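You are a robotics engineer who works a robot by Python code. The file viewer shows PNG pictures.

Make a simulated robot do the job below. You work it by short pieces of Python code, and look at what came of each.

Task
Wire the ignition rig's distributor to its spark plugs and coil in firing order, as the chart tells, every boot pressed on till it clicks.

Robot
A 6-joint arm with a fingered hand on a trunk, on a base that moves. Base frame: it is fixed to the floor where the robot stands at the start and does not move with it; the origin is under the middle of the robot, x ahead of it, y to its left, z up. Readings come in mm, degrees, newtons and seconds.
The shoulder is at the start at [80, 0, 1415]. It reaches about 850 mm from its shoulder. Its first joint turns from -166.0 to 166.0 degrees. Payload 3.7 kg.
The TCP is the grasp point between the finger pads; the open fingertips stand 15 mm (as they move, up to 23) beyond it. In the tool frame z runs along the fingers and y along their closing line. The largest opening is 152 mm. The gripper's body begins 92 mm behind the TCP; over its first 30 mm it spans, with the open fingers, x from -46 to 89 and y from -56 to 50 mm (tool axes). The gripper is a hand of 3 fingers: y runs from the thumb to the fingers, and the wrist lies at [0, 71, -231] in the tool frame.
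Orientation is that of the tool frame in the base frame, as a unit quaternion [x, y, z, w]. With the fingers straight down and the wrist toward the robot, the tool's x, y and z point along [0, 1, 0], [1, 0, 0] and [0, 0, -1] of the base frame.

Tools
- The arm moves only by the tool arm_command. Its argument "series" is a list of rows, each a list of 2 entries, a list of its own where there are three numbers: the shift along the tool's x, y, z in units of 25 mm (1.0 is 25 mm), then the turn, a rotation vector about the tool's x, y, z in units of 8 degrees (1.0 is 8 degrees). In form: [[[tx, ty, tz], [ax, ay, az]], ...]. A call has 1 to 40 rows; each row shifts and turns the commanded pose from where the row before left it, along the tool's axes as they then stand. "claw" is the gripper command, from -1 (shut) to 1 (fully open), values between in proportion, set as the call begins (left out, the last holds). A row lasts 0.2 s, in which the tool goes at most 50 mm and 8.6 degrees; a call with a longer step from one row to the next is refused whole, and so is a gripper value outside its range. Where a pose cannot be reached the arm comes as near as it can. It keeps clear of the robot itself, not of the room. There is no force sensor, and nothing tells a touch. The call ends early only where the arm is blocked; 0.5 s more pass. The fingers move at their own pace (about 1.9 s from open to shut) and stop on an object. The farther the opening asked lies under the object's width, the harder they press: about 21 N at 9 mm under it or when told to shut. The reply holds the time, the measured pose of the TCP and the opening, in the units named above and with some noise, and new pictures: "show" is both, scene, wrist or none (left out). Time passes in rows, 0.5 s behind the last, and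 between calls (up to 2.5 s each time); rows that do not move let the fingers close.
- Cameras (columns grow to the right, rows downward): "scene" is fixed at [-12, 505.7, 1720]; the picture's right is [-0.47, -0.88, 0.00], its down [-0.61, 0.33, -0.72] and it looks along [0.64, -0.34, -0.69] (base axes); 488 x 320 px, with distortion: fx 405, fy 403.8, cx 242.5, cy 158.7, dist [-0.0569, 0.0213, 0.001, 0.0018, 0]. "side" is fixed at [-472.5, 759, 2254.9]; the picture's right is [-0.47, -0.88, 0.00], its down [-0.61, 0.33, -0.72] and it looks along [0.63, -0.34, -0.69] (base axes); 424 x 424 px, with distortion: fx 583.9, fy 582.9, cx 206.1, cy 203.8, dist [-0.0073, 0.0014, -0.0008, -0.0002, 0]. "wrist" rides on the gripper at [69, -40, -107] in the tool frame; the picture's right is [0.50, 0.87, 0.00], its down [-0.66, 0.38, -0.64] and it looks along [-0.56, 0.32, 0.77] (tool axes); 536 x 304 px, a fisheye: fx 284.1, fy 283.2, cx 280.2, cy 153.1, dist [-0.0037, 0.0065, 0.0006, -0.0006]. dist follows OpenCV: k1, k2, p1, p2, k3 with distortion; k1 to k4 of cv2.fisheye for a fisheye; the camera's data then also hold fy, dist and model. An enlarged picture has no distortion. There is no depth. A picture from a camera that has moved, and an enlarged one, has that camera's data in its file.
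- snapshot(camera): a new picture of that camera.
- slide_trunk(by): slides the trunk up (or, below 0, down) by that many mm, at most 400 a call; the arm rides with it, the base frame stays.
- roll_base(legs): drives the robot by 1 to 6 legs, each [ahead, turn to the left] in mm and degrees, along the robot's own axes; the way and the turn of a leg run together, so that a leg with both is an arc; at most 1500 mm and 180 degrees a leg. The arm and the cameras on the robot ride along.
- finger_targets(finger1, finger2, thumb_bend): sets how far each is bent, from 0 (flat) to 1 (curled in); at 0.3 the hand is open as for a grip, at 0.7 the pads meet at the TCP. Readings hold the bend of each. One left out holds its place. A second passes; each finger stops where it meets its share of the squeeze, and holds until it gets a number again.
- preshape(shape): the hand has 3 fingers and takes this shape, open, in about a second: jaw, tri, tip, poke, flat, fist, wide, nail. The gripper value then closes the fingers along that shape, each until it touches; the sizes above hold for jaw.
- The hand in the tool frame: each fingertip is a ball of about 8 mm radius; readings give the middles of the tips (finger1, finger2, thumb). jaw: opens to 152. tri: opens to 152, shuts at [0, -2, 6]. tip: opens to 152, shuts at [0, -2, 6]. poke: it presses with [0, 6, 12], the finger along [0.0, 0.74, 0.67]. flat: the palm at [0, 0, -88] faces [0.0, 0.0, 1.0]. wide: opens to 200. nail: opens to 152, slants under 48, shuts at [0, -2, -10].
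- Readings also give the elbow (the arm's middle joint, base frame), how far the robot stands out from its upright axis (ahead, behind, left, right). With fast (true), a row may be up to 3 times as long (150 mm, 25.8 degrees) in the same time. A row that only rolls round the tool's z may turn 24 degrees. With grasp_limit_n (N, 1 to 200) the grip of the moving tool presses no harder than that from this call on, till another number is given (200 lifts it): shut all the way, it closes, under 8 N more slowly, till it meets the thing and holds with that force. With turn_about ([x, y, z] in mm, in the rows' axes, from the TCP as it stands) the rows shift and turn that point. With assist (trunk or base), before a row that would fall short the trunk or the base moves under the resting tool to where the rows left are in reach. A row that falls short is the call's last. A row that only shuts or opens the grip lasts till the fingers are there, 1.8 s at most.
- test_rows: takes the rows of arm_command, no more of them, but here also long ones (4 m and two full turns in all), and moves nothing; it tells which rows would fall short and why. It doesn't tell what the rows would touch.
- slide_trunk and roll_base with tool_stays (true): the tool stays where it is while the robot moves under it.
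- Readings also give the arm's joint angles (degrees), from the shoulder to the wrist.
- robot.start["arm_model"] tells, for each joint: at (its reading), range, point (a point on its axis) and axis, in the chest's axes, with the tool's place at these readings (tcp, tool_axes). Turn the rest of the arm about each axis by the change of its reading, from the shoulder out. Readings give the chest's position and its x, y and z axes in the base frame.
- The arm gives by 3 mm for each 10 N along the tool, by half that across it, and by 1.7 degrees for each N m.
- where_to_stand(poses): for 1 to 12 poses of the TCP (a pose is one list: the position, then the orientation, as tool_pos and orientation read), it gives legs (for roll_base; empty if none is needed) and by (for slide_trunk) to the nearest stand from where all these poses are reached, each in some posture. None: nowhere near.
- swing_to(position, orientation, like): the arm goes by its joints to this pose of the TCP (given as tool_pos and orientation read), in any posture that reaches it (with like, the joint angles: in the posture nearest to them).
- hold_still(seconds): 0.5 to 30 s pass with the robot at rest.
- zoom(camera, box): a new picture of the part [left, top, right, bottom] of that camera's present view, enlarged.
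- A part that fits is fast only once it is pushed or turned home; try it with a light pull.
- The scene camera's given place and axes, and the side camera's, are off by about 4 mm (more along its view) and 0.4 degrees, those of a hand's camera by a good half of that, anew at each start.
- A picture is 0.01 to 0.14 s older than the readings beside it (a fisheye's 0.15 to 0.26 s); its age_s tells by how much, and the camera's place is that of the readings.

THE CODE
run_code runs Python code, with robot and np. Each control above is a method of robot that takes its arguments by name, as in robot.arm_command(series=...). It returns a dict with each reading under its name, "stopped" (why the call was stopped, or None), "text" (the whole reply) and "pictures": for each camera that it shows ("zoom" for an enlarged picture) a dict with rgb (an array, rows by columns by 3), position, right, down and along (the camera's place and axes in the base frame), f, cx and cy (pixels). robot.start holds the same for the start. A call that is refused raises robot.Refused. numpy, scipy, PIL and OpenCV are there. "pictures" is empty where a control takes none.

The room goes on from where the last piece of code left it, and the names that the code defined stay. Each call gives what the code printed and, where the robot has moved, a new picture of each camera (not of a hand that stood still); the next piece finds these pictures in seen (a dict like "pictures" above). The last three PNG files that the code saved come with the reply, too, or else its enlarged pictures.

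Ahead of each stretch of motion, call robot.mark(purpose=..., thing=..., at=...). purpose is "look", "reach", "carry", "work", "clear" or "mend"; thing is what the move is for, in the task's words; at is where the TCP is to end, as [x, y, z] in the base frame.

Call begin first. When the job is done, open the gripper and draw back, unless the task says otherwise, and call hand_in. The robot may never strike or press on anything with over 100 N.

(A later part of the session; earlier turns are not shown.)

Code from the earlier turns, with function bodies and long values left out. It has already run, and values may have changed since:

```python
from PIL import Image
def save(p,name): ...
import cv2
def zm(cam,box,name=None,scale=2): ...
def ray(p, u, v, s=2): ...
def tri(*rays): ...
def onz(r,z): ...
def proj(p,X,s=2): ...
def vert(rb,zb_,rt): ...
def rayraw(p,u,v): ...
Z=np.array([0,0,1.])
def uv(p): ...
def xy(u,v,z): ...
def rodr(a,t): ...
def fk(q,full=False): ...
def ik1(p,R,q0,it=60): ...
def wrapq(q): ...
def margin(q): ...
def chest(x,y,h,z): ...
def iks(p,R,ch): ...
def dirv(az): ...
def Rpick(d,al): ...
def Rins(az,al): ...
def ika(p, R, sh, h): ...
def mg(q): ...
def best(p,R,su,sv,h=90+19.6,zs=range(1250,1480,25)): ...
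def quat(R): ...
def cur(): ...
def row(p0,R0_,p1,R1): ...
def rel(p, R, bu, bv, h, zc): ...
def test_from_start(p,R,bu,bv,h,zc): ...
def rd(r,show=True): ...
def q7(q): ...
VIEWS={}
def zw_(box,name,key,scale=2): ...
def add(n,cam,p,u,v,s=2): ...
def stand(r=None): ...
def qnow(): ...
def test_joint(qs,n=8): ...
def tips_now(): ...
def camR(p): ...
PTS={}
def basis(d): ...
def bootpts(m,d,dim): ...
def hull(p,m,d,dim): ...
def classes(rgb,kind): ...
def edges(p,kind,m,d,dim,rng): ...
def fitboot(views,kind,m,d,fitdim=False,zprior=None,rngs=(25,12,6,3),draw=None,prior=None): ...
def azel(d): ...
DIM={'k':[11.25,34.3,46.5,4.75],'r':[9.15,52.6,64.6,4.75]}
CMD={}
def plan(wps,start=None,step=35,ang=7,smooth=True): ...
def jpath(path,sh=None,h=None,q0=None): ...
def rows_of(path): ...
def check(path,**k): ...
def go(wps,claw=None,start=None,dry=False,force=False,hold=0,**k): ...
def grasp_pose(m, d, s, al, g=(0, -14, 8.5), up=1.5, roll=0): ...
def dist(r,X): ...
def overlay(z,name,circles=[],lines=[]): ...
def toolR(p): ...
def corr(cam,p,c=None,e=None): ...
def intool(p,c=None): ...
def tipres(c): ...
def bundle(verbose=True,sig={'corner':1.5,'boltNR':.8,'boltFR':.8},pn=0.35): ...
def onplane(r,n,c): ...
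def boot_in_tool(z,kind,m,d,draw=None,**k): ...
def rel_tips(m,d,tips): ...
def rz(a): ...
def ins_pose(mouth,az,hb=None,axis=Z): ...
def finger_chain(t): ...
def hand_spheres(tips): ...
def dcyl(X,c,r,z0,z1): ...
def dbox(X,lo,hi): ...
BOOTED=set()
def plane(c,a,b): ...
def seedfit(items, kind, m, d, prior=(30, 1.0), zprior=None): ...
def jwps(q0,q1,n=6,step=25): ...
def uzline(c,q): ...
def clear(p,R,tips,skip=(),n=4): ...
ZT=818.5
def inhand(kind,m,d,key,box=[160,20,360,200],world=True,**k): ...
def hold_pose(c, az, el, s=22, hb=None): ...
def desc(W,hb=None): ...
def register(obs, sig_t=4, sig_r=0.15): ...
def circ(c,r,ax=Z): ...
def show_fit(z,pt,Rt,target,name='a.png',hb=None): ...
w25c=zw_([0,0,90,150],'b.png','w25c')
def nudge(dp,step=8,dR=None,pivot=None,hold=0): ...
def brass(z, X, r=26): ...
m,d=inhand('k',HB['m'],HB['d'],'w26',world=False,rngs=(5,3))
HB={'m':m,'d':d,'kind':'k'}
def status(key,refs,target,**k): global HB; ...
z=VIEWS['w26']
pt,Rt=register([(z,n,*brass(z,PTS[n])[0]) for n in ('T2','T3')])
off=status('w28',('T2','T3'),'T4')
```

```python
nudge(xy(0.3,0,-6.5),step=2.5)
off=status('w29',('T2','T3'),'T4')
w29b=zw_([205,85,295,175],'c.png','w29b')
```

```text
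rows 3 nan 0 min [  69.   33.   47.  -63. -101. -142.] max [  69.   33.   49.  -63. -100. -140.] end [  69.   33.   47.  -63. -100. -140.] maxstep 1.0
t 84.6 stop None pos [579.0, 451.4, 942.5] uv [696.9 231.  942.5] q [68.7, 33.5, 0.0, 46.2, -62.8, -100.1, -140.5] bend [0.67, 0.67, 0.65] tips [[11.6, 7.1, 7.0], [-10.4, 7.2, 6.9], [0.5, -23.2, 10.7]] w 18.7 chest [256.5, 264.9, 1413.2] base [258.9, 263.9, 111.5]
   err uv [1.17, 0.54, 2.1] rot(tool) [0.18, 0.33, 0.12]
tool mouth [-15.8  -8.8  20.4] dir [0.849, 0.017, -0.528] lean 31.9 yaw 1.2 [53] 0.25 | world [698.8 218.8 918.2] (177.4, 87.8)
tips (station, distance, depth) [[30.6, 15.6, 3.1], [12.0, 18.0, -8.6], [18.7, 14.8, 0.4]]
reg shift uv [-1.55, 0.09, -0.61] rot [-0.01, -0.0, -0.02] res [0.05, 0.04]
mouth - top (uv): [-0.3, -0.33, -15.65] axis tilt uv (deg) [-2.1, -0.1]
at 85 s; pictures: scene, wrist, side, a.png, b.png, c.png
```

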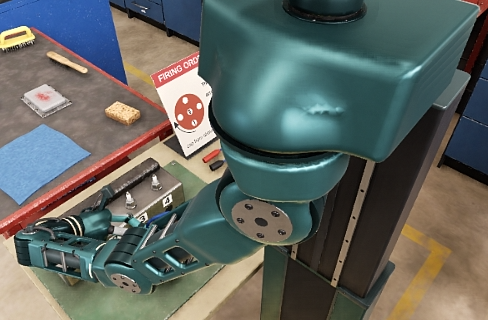

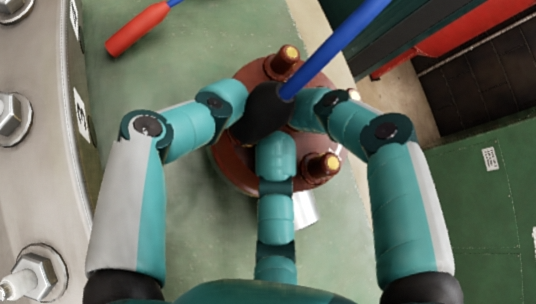

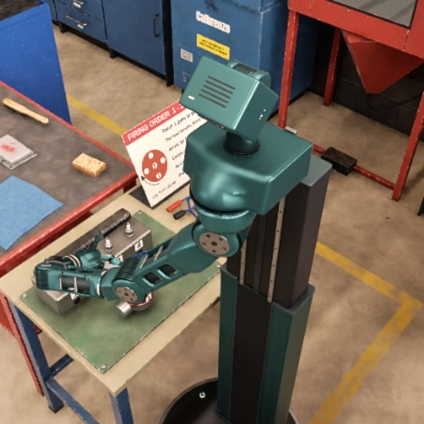

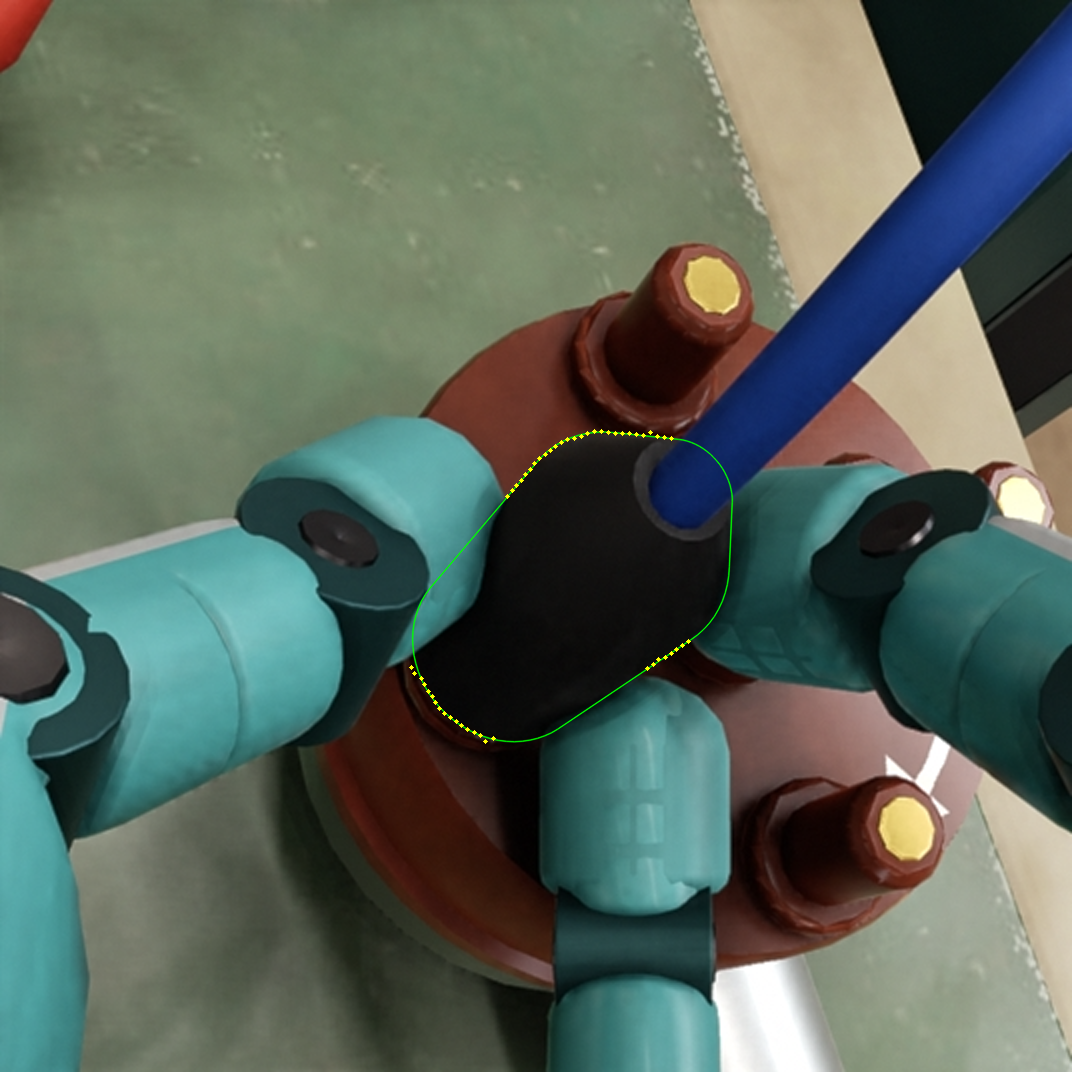

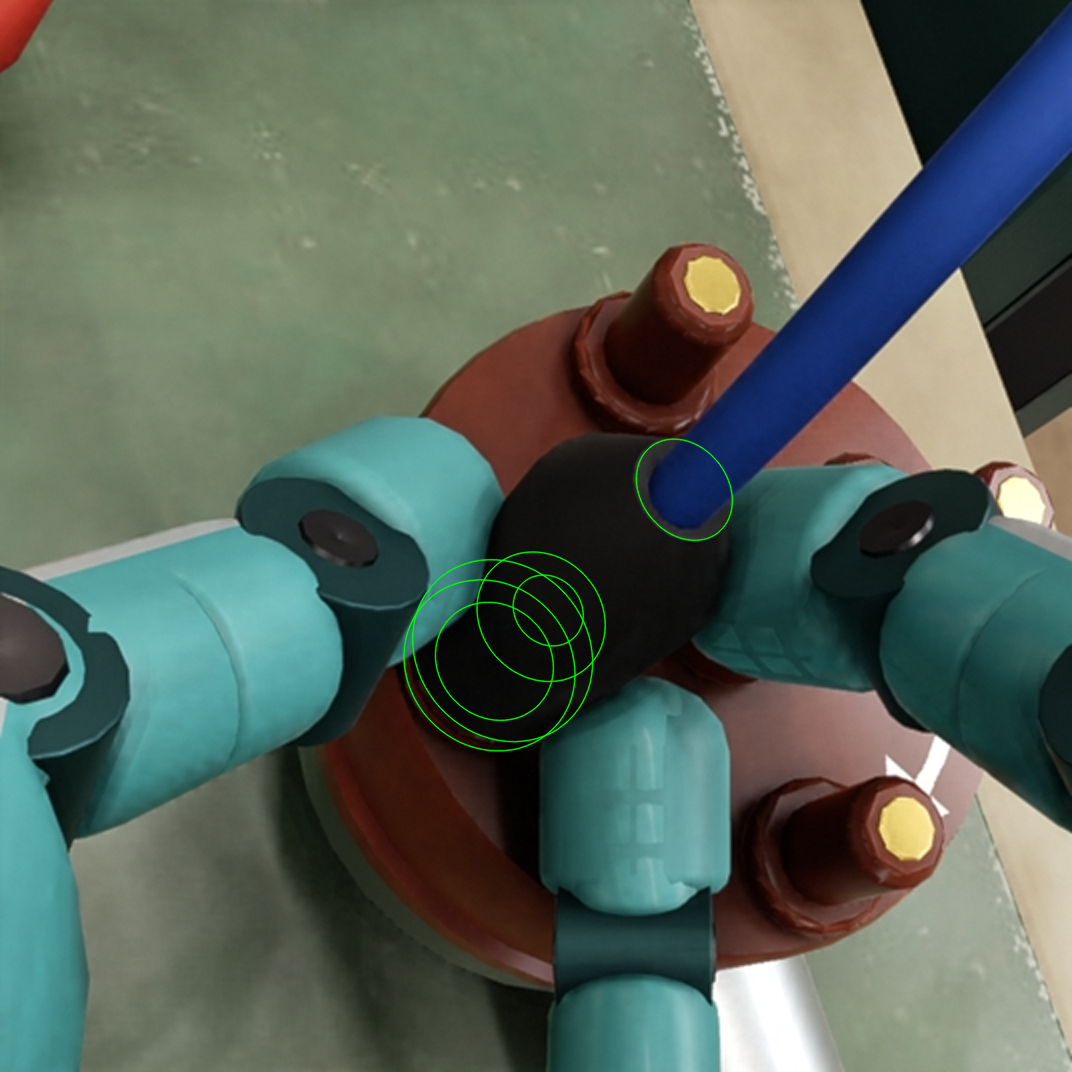

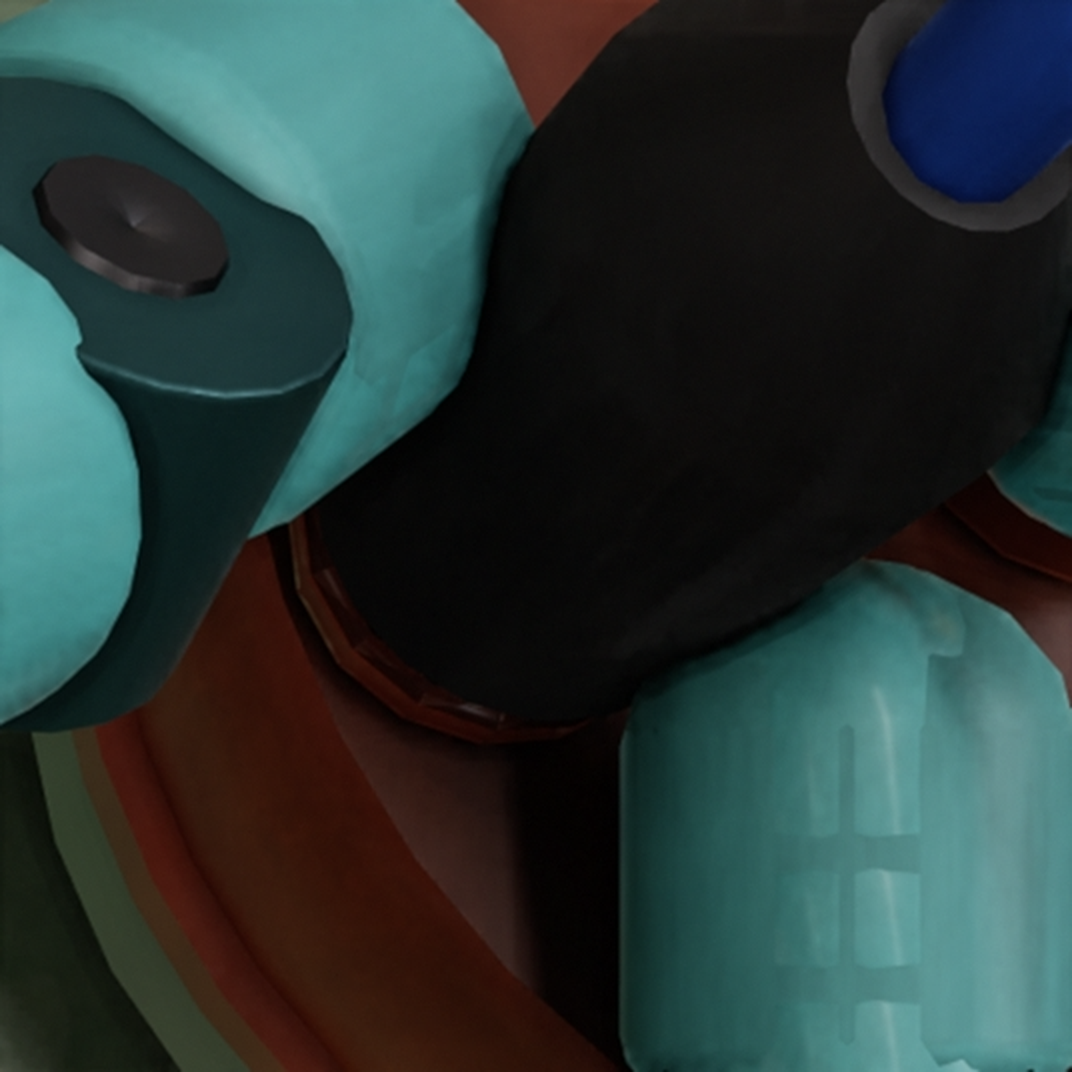

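```python
nudge(xy(0.3,0,-4),step=2)
off=status('w30',('T2','T3'),'T4')
w30b=zw_([205,85,295,175],'c.png','w30b')
```

```text
rows 3 nan 0 min [  69.   33.   45.  -63. -100. -141.] max [  69.   34.   46.  -63.  -99. -139.] end [  69.   34.   45.  -63.  -99. -139.] maxstep 1.0
t 85.6 stop None pos [578.8, 452.1, 937.7] uv [696.9 231.7 937.7] q [68.7, 33.9, 0.0, 44.5, -62.5, -99.6, -139.3] bend [0.68, 0.68, 0.65] tips [[11.9, 5.1, 6.3], [-10.5, 5.8, 6.7], [0.5, -25.1, 9.7]] w 17.8 chest [256.9, 264.8, 1413.1] base [258.9, 263.8, 111.5]
   err uv [-0.25, 0.73, -0.8] rot(tool) [-0.16, -0.07, 0.1]
tool mouth [-16.   -8.7  21.4] dir [0.845, -0.009, -0.535] lean 32.3 yaw -0.6 [52] 0.29 | world [698.3 219.  912.7] (-145.0, 89.1)
tips (station, distance, depth) [[31.6, 14.2, 2.2], [12.4, 17.4, -9.5], [20.4, 16.3, -1.1]]
reg shift uv [-2.84, -0.26, -0.39] rot [0.02, 0.01, 0.03] res [0.08, 0.09]
mouth - top (uv): [-2.03, -0.48, -20.98] axis tilt uv (deg) [-0.7, -0.7]
at 86 s; pictures: scene, wrist, side, a.png, b.png, c.png
```

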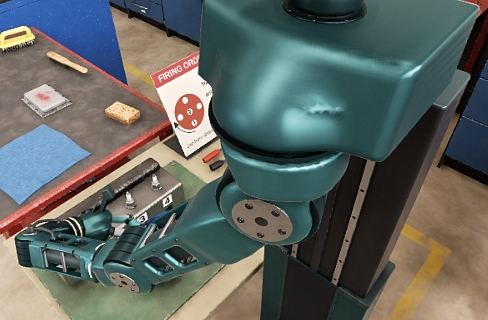

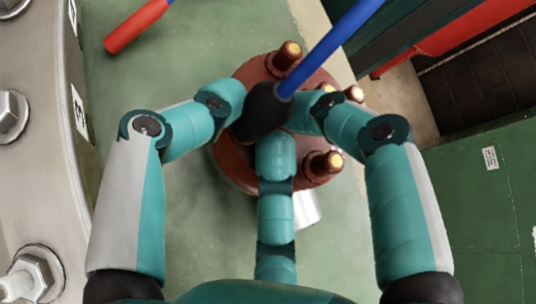

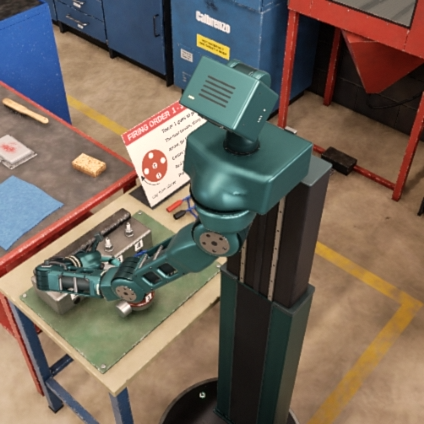

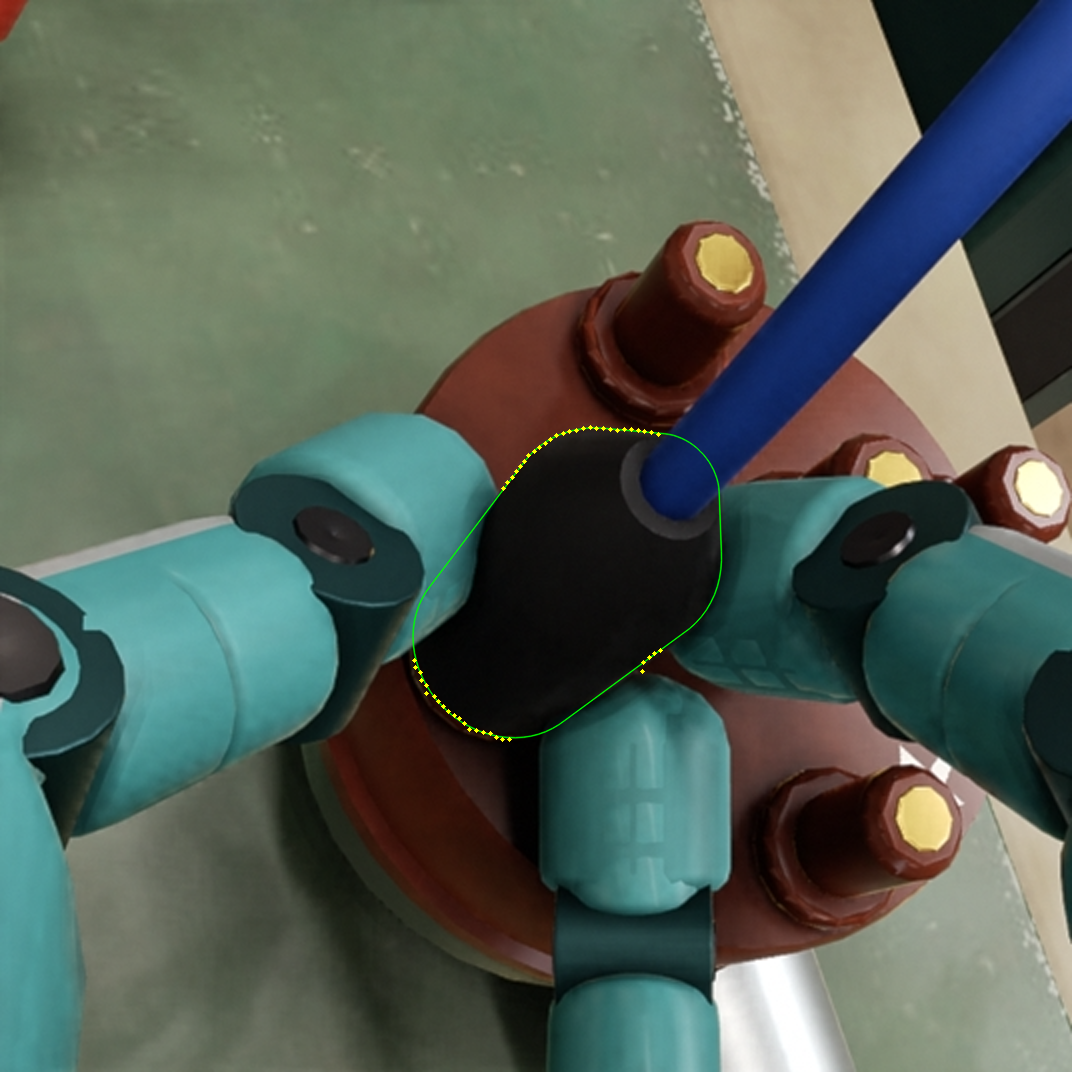

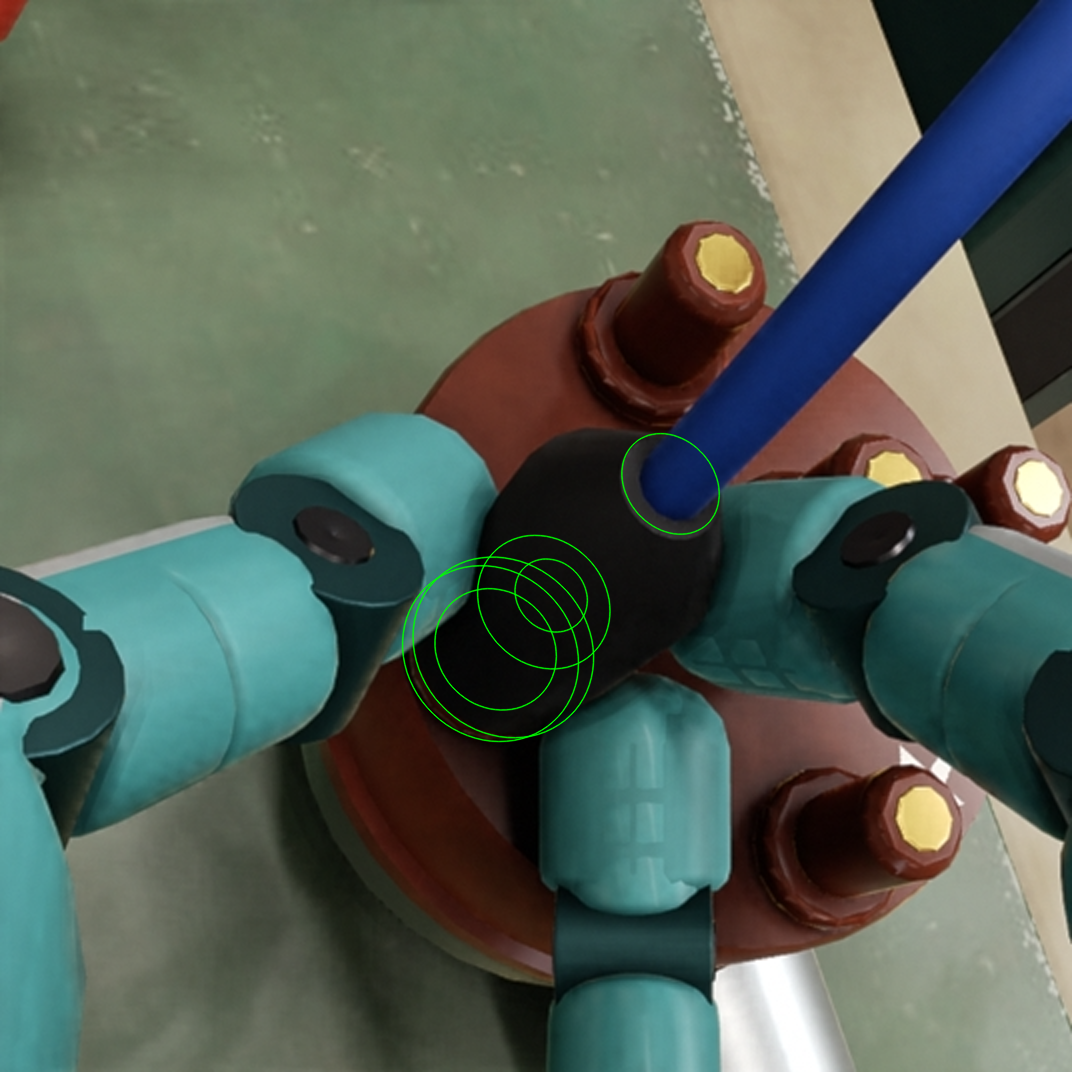

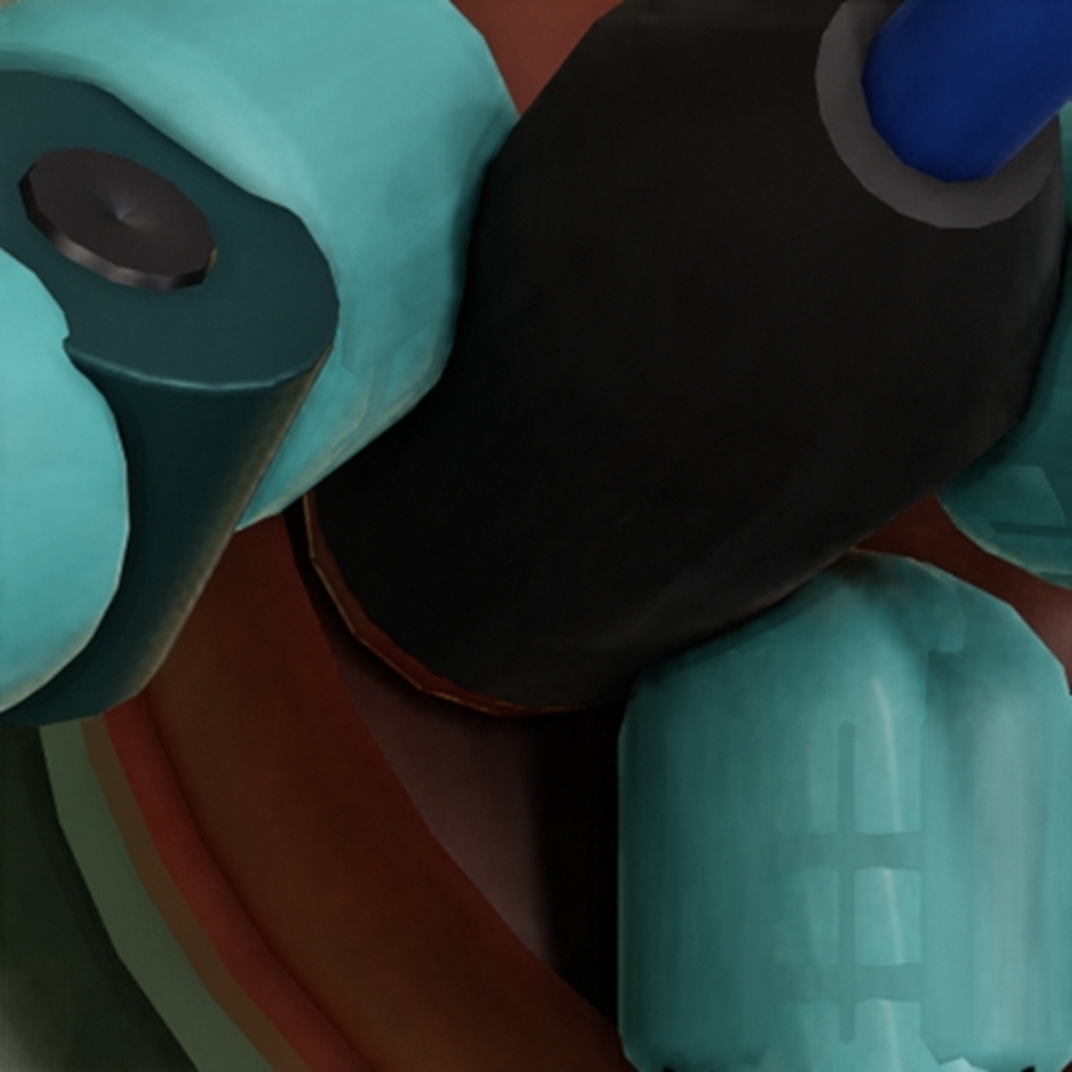

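```python
nudge(xy(0,0,-2),step=2)
off=status('w31',('T2','T3'),'T4'); w31b=zw_([205,85,295,175],None,'w31b')
nudge(xy(0,0,10),step=3.5)
off=status('w32',('T2','T3'),'T4'); w32b=zw_([205,85,295,175],None,'w32b')
def pair(zs_,name='c.png',crop=None,scale=1):
    ims=[np.asarray(z['rgb']).astype(np.uint8) for z in zs_]
    if crop: ims=[i[crop[1]:crop[3],crop[0]:crop[2]] for i in ims]
    im=np.hstack(ims); im=(255*(im/255.)**0.65).astype(np.uint8)
    Image.fromarray(cv2.resize(im,None,fx=scale,fy=scale,interpolation=cv2.INTER_CUBIC)).save(name)
pair([w30b,w31b,w32b],crop=(110,200,350,420),scale=2)
```

```text
rows 1 nan 0 min [  69.   34.   43.  -63. -100. -139.] max [  69.   34.   44.  -63.  -99. -138.] end [  69.   34.   43.  -63.  -99. -138.] maxstep 1.0
t 86.2 stop None pos [578.2, 451.8, 937.0] uv [696.3 231.7 937. ] q [68.7, 34.3, 0.0, 43.4, -62.5, -99.3, -138.8] bend [0.68, 0.68, 0.65] tips [[11.9, 5.1, 6.3], [-10.5, 5.8, 6.7], [0.5, -25.1, 9.7]] w 17.8 chest [256.0, 264.8, 1413.2] base [258.9, 263.8, 111.5]
   err uv [-0.67, -0.08, 1.3] rot(tool) [0.06, 0.18, -0.05]
tool mouth [-15.3  -8.7  20.4] dir [0.841, -0.015, -0.541] lean 32.7 yaw -1.0 [49] 0.29 | world [697.9 219.2 913.2] (-108.4, 89.7)
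tips (station, distance, depth) [[30.3, 14.6, 2.9], [11.2, 17.2, -8.9], [19.3, 16.1, -0.4]]
reg shift uv [-3.71, -0.8, -1.55] rot [0.16, 0.06, 0.22] res [0.61, 0.62]
mouth - top (uv): [-3.32, -0.7, -21.68] axis tilt uv (deg) [-0.0, -0.6]
rows 3 nan 0 min [  69.   33.   44.  -63. -101. -142.] max [  69.   34.   48.  -63.  -99. -139.] end [  69.   33.   48.  -63. -101. -142.] maxstep 1.0
t 87.3 stop None pos [578.5, 450.8, 939.1] uv [696.2 230.6 939.1] q [68.8, 33.0, 0.0, 47.3, -62.4, -100.1, -140.8] bend [0.67, 0.67, 0.65] tips [[10.8, 6.2, 6.7], [-11.5, 7.4, 7.1], [0.1, -24.0, 10.2]] w 17.8 chest [259.6, 265.2, 1413.0] base [258.9, 263.8, 111.5]
   err uv [-0.05, -1.04, -7.9] rot(tool) [-0.24, -0.57, -0.26]
tool mouth [-17.2  -8.3  21.8] dir [0.843, -0.015, -0.538] lean 32.5 yaw -1.0 [53] 0.29 | world [697.5 218.6 912.8] (-105.7, 88.8)
tips (station, distance, depth) [[31.5, 15.2, 2.3], [12.4, 18.4, -9.3], [21.0, 15.4, -0.5]]
reg shift uv [-1.26, 0.22, -0.35] rot [-0.0, -0.0, -0.01] res [0.02, 0.01]
mouth - top (uv): [-1.25, -0.41, -20.8] axis tilt uv (deg) [-0.3, -1.2]
at 88 s; pictures: scene, wrist, side, a.png, b.png, c.png
```

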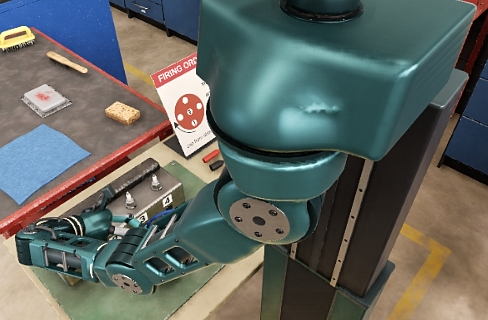

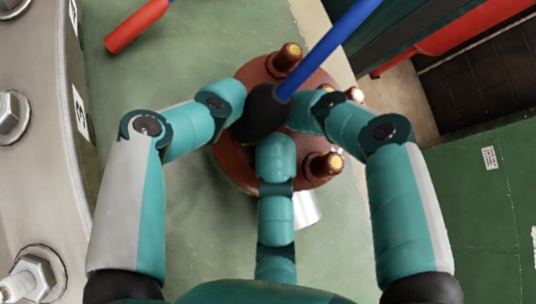

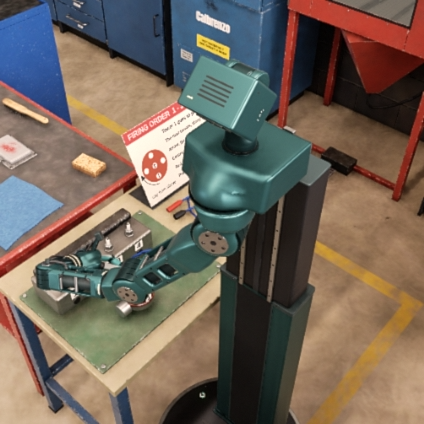

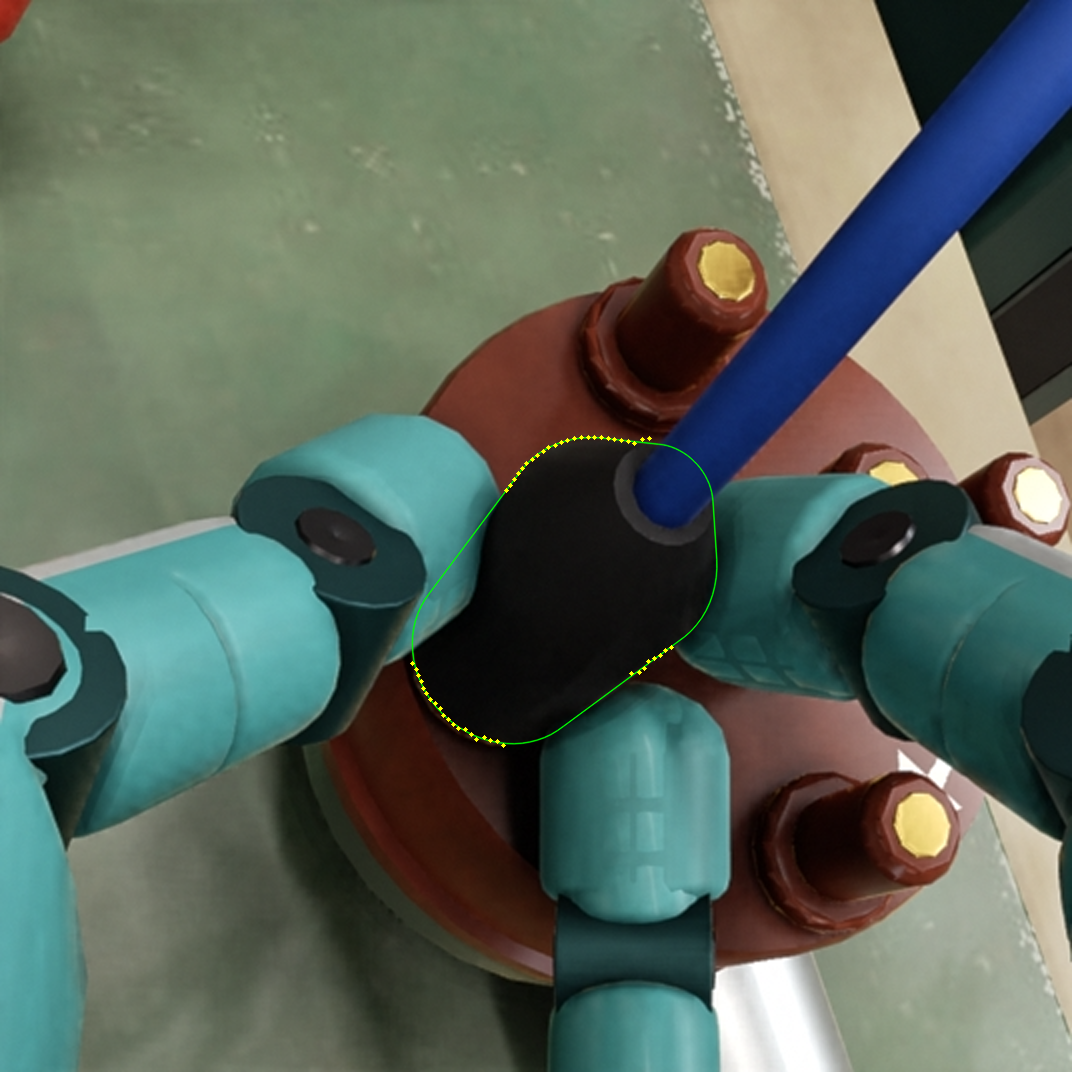

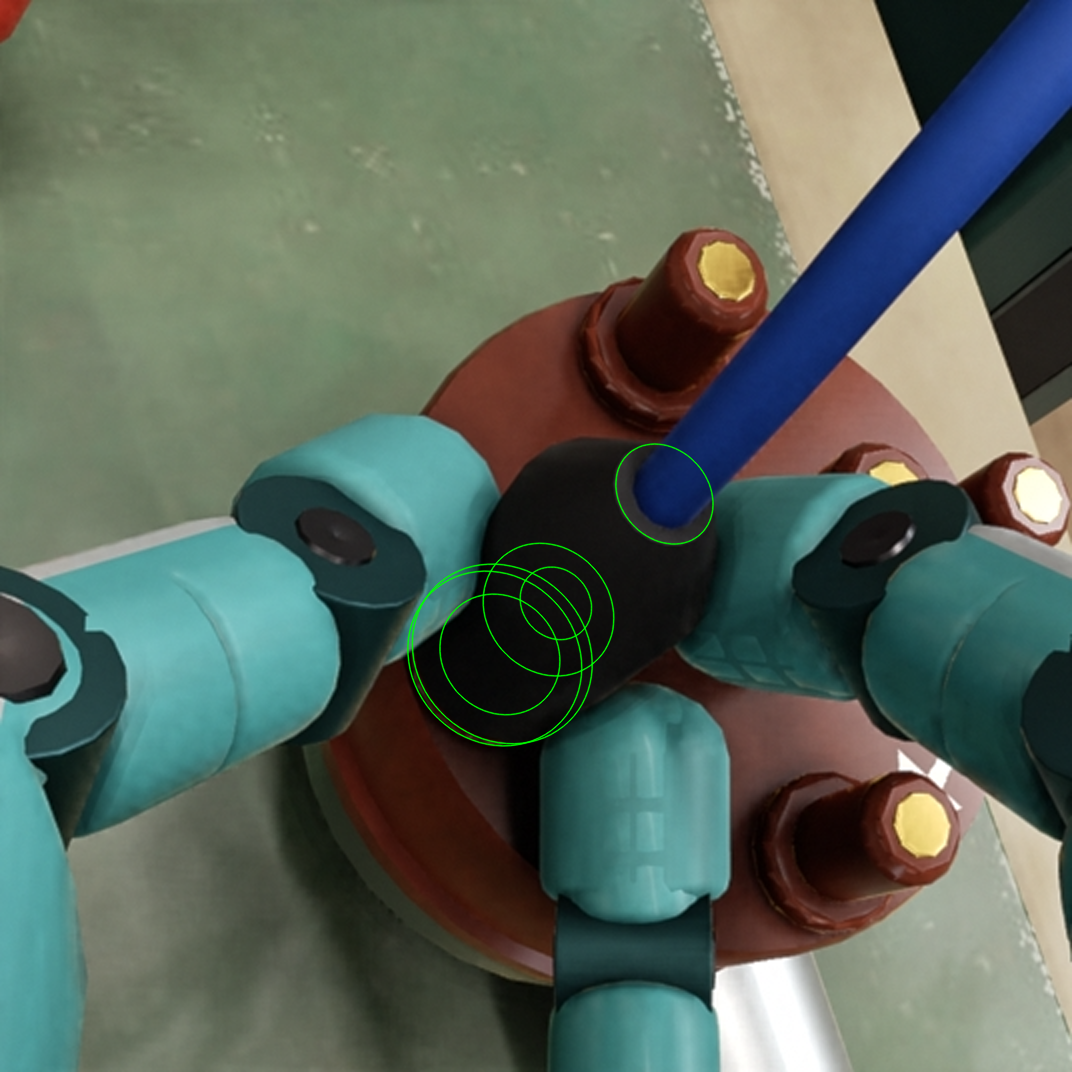

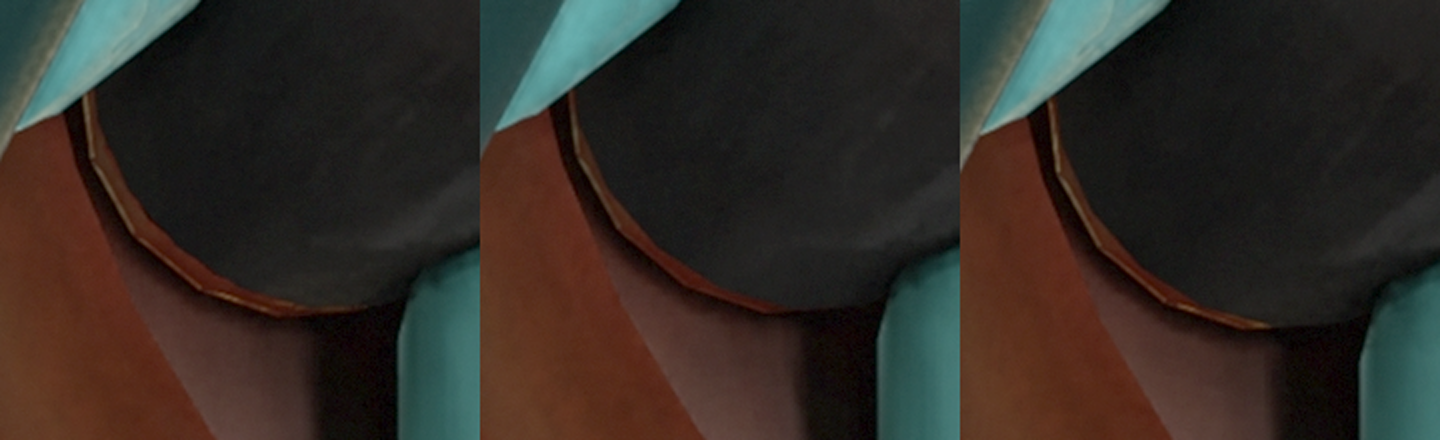

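```python
BOOTED.add('T4')
w33=zw_([85,0,205,75],'b.png','w33'); c=corr('wrist',w33)
print(proj(c,xy(755,115,834)),proj(c,xy(730,55,840)))
```

```text
[500.3 733.2] [577.6 285.3]
at 88 s; pictures: b.png
```

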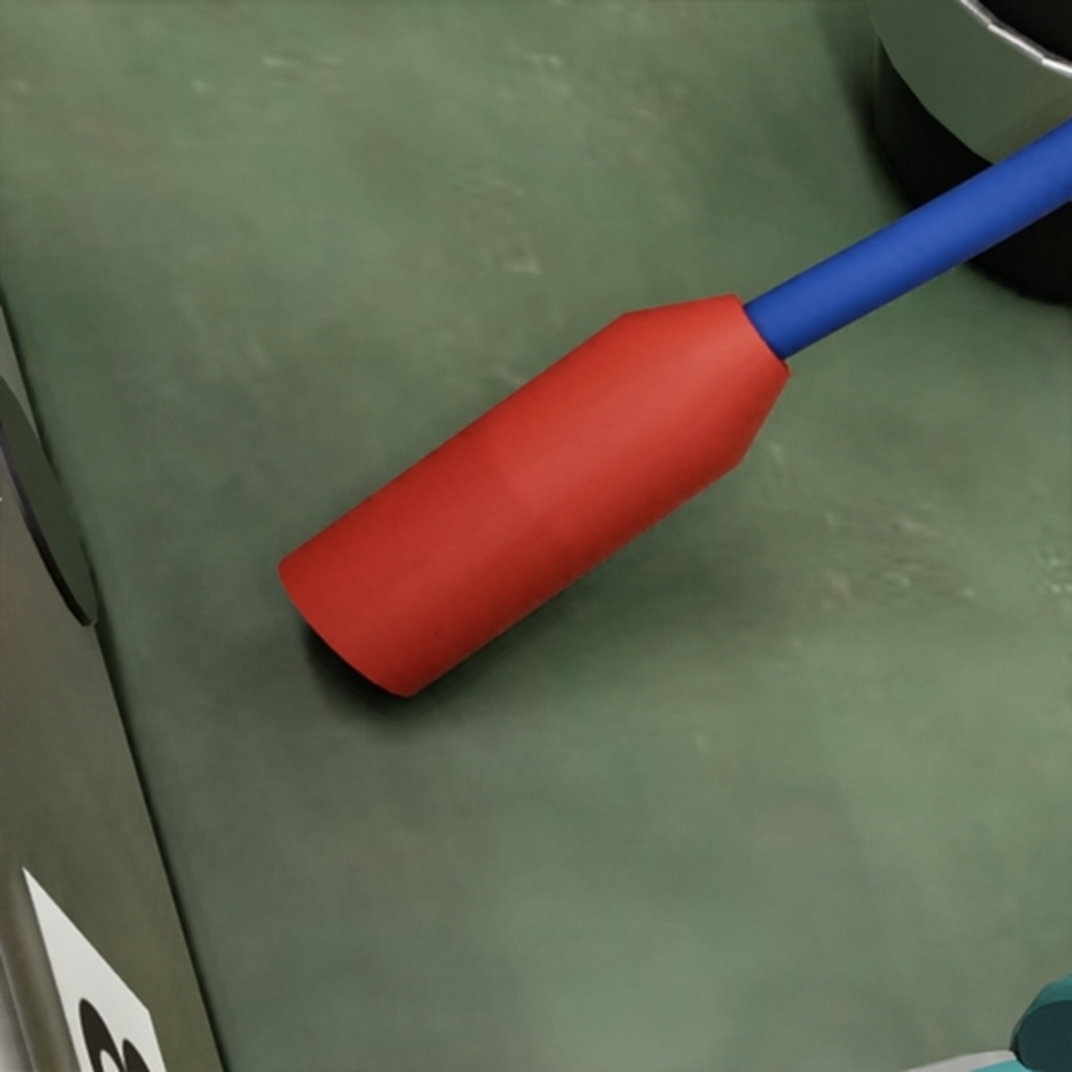

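```python
import inspect
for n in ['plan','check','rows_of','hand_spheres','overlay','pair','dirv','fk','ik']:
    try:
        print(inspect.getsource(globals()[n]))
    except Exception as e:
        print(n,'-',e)
print(HB, CMD, list(VIEWS.keys()))
zm('scene',[0,0,488,320],'a.png'); zm('side',[60,60,424,424],'b.png'); zw_([0,0,536,304],'c.png','w34')
```

```text
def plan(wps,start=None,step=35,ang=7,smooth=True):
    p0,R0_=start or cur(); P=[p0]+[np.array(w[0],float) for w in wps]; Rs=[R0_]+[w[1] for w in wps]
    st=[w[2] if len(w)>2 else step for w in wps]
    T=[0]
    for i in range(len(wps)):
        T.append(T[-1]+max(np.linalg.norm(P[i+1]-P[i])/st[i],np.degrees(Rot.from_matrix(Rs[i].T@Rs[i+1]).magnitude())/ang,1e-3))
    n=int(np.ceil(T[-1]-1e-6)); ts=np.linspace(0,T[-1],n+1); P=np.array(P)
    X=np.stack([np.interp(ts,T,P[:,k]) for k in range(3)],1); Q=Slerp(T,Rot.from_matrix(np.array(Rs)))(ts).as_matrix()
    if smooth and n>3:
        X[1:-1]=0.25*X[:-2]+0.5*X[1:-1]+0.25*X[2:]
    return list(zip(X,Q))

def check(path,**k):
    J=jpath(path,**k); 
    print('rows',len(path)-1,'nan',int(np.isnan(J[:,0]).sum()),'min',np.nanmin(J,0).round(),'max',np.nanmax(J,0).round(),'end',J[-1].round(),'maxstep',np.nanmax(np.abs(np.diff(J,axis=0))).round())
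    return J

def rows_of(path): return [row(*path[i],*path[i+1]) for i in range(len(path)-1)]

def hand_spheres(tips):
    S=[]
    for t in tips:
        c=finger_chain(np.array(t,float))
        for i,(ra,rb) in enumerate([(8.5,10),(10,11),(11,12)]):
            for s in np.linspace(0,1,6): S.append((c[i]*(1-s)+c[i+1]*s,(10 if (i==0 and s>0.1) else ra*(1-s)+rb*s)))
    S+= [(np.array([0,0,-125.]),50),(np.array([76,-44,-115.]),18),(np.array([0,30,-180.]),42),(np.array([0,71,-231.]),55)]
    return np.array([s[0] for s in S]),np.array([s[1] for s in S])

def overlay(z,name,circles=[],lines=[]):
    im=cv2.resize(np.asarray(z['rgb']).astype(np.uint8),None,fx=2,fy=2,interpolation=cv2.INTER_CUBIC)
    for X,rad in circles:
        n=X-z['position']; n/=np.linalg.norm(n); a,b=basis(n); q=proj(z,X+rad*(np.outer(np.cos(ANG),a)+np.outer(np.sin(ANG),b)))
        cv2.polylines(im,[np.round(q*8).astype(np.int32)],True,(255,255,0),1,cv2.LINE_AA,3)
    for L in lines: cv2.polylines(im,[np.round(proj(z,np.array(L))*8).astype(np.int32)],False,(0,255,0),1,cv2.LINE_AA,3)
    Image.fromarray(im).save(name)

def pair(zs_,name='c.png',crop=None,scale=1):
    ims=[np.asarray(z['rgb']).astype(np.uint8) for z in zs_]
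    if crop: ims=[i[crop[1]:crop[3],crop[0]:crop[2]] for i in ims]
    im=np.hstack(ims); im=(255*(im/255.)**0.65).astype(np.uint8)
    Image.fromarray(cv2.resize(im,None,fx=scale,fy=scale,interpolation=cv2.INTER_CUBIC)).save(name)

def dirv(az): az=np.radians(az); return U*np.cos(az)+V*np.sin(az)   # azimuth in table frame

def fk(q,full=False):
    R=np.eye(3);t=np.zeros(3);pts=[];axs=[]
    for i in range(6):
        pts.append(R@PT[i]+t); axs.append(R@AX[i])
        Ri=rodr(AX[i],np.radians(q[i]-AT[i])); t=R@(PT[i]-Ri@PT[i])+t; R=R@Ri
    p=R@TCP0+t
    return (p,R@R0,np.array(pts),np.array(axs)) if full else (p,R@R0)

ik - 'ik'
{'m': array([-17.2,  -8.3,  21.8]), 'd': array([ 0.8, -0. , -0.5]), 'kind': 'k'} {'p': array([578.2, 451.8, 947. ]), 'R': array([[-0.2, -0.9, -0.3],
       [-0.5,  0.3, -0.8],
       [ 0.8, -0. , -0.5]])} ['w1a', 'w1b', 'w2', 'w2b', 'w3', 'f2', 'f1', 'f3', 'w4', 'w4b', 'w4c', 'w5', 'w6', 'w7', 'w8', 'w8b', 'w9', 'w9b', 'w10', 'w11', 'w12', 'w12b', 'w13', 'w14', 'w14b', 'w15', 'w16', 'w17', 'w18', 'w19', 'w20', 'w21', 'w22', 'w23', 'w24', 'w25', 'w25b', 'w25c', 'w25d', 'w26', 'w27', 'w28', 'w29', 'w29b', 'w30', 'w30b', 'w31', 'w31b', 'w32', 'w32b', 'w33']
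at 88 s; pictures: a.png, b.png, c.png
```

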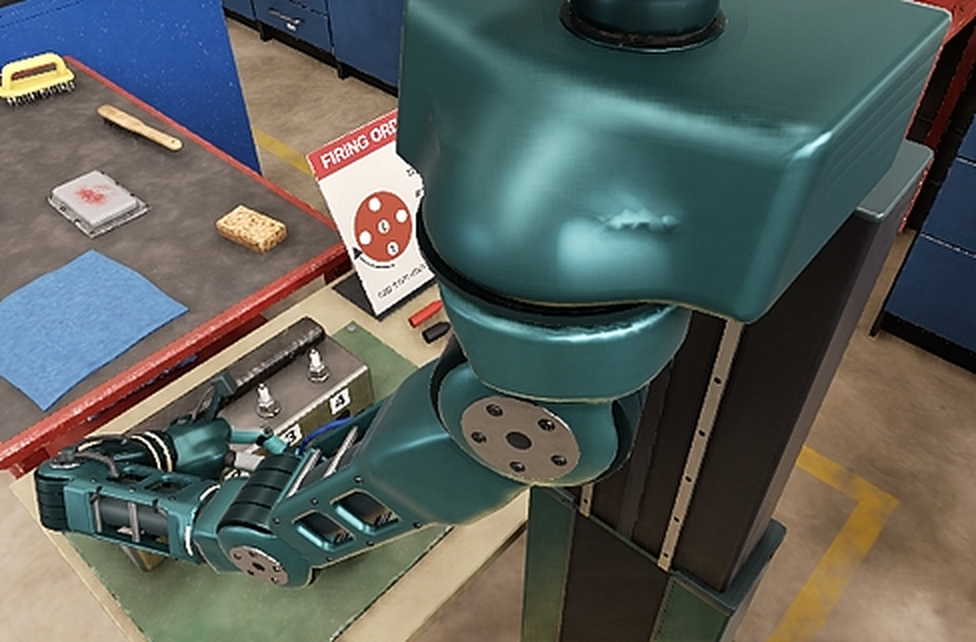

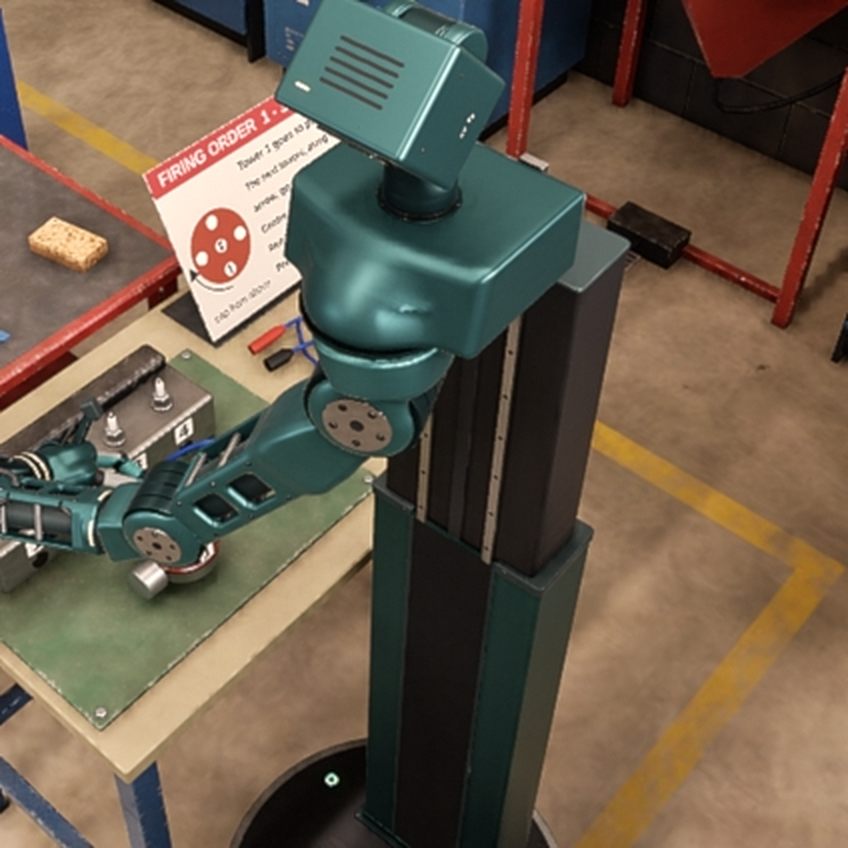

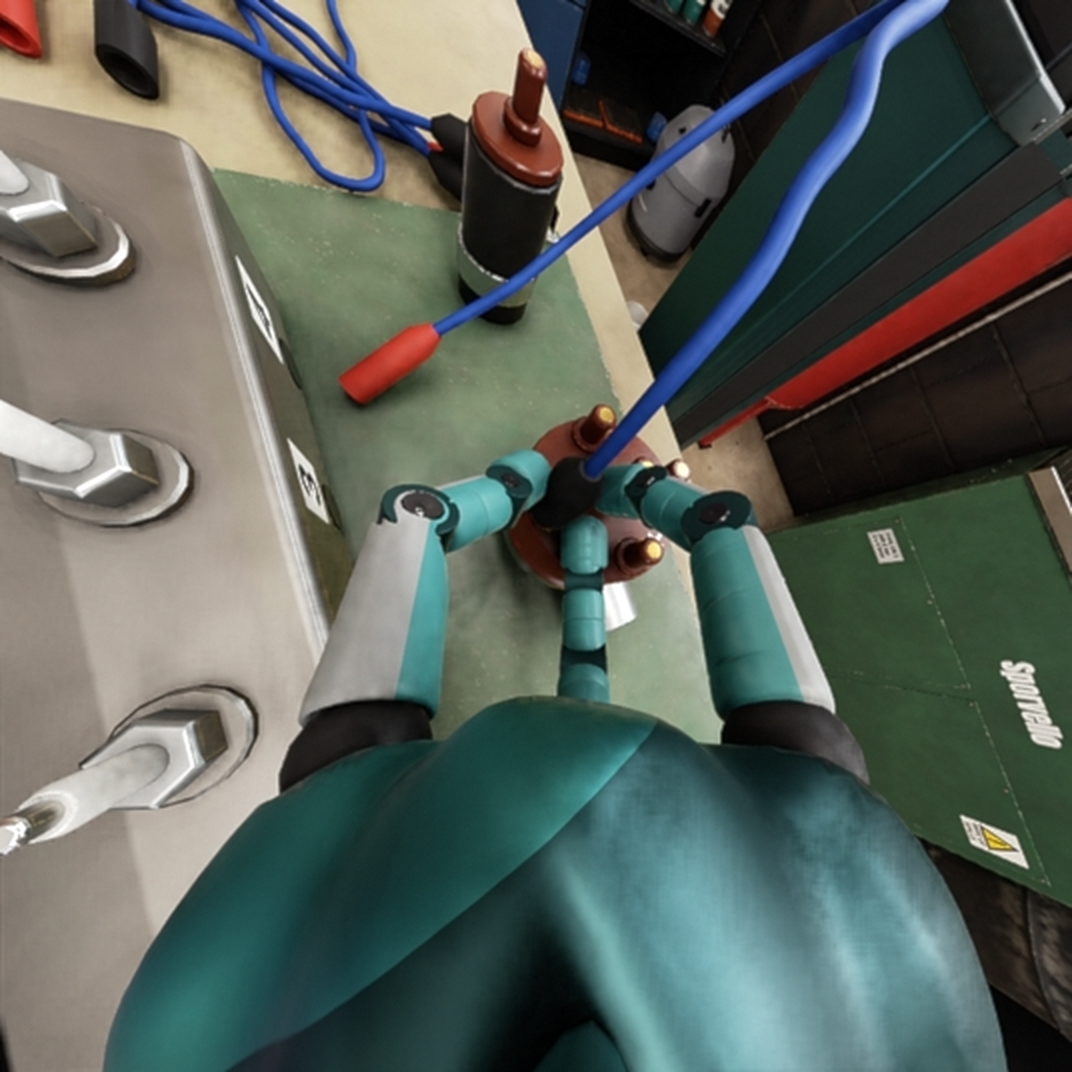

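```python
z=corr('wrist',VIEWS['w33'])
print(DIM)
m0=xy(765,100,ZT+6+9); d0=dirv(-118)*0.85+Z*0.5
m,d,e=seedfit([(z,[(280,572),(408,697),(625,314),(741,463)],(766,332),None)],'r',m0,d0)
print(uv(m),azel(d),e)
m,d,info=fitboot([z],'r',m,d,rngs=(12,6,3),draw=['a.png'])
print(uv(m),azel(d),info, 'lowest z',m[2]-9.15*np.sqrt(1-d[2]**2)-ZT-6)
RB=(m,d)
bundle(['P4','P3','T2','T3','TC','coil']);
```

```text
{'k': [11.25, 34.3, 46.5, 4.75], 'r': [9.15, 52.6, 64.6, 4.75]}
[767.7 100.4 835.1] (-164.1, 30.4) 0.03
[767.8  99.5 834.3] (-166.1, 32.7) {'n': [136], 'med': 0.23, 'dim': array([ 9.2, 52.6, 64.6,  4.8])} lowest z 2.119666242148014
T3 uv [663.4 254.4 933.4] sd [0.4 0.4 0.5] [0.1 0.1 0.1 0.2 0. ]
T2 uv [663.3 184.6 933.8] sd [0.4 0.4 0.6] [0.2 0.1 0.1 0.1]
TC uv [663.4 219.6 948.5] sd [0.4 0.4 0.5] [0.1 0.2 0.1 0.2]
coil uv [653.4  20.3 958.6] sd [0.7 0.5 0.8] [0.3 0.2 0.5]
P3 uv [832.3 176.9 957.8] sd [0.4 0.4 0.5] [0.6 0.4 0.1 0.2 0.1 0.1]
P4 uv [832.2  92.7 957.9] sd [0.7 0.6 0.8] [0.7 0.3 0.4 0.1]
cost 33.0 {'wrist': [1.72, 2.12, -1.61, -0.03, 0.13, 0.23], 'scene': [-0.3, -1.4, 1.01, 0.22, -0.08, 0.22], 'side': [0.44, 1.89, 3.3, 0.16, 0.19, 0.13]} sd wrist [0.31, 0.48, 0.45, 0.12, 0.1, 0.08] tips [-0.5  0.3  0.6  0.3]
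at 88 s; pictures: a.png
```

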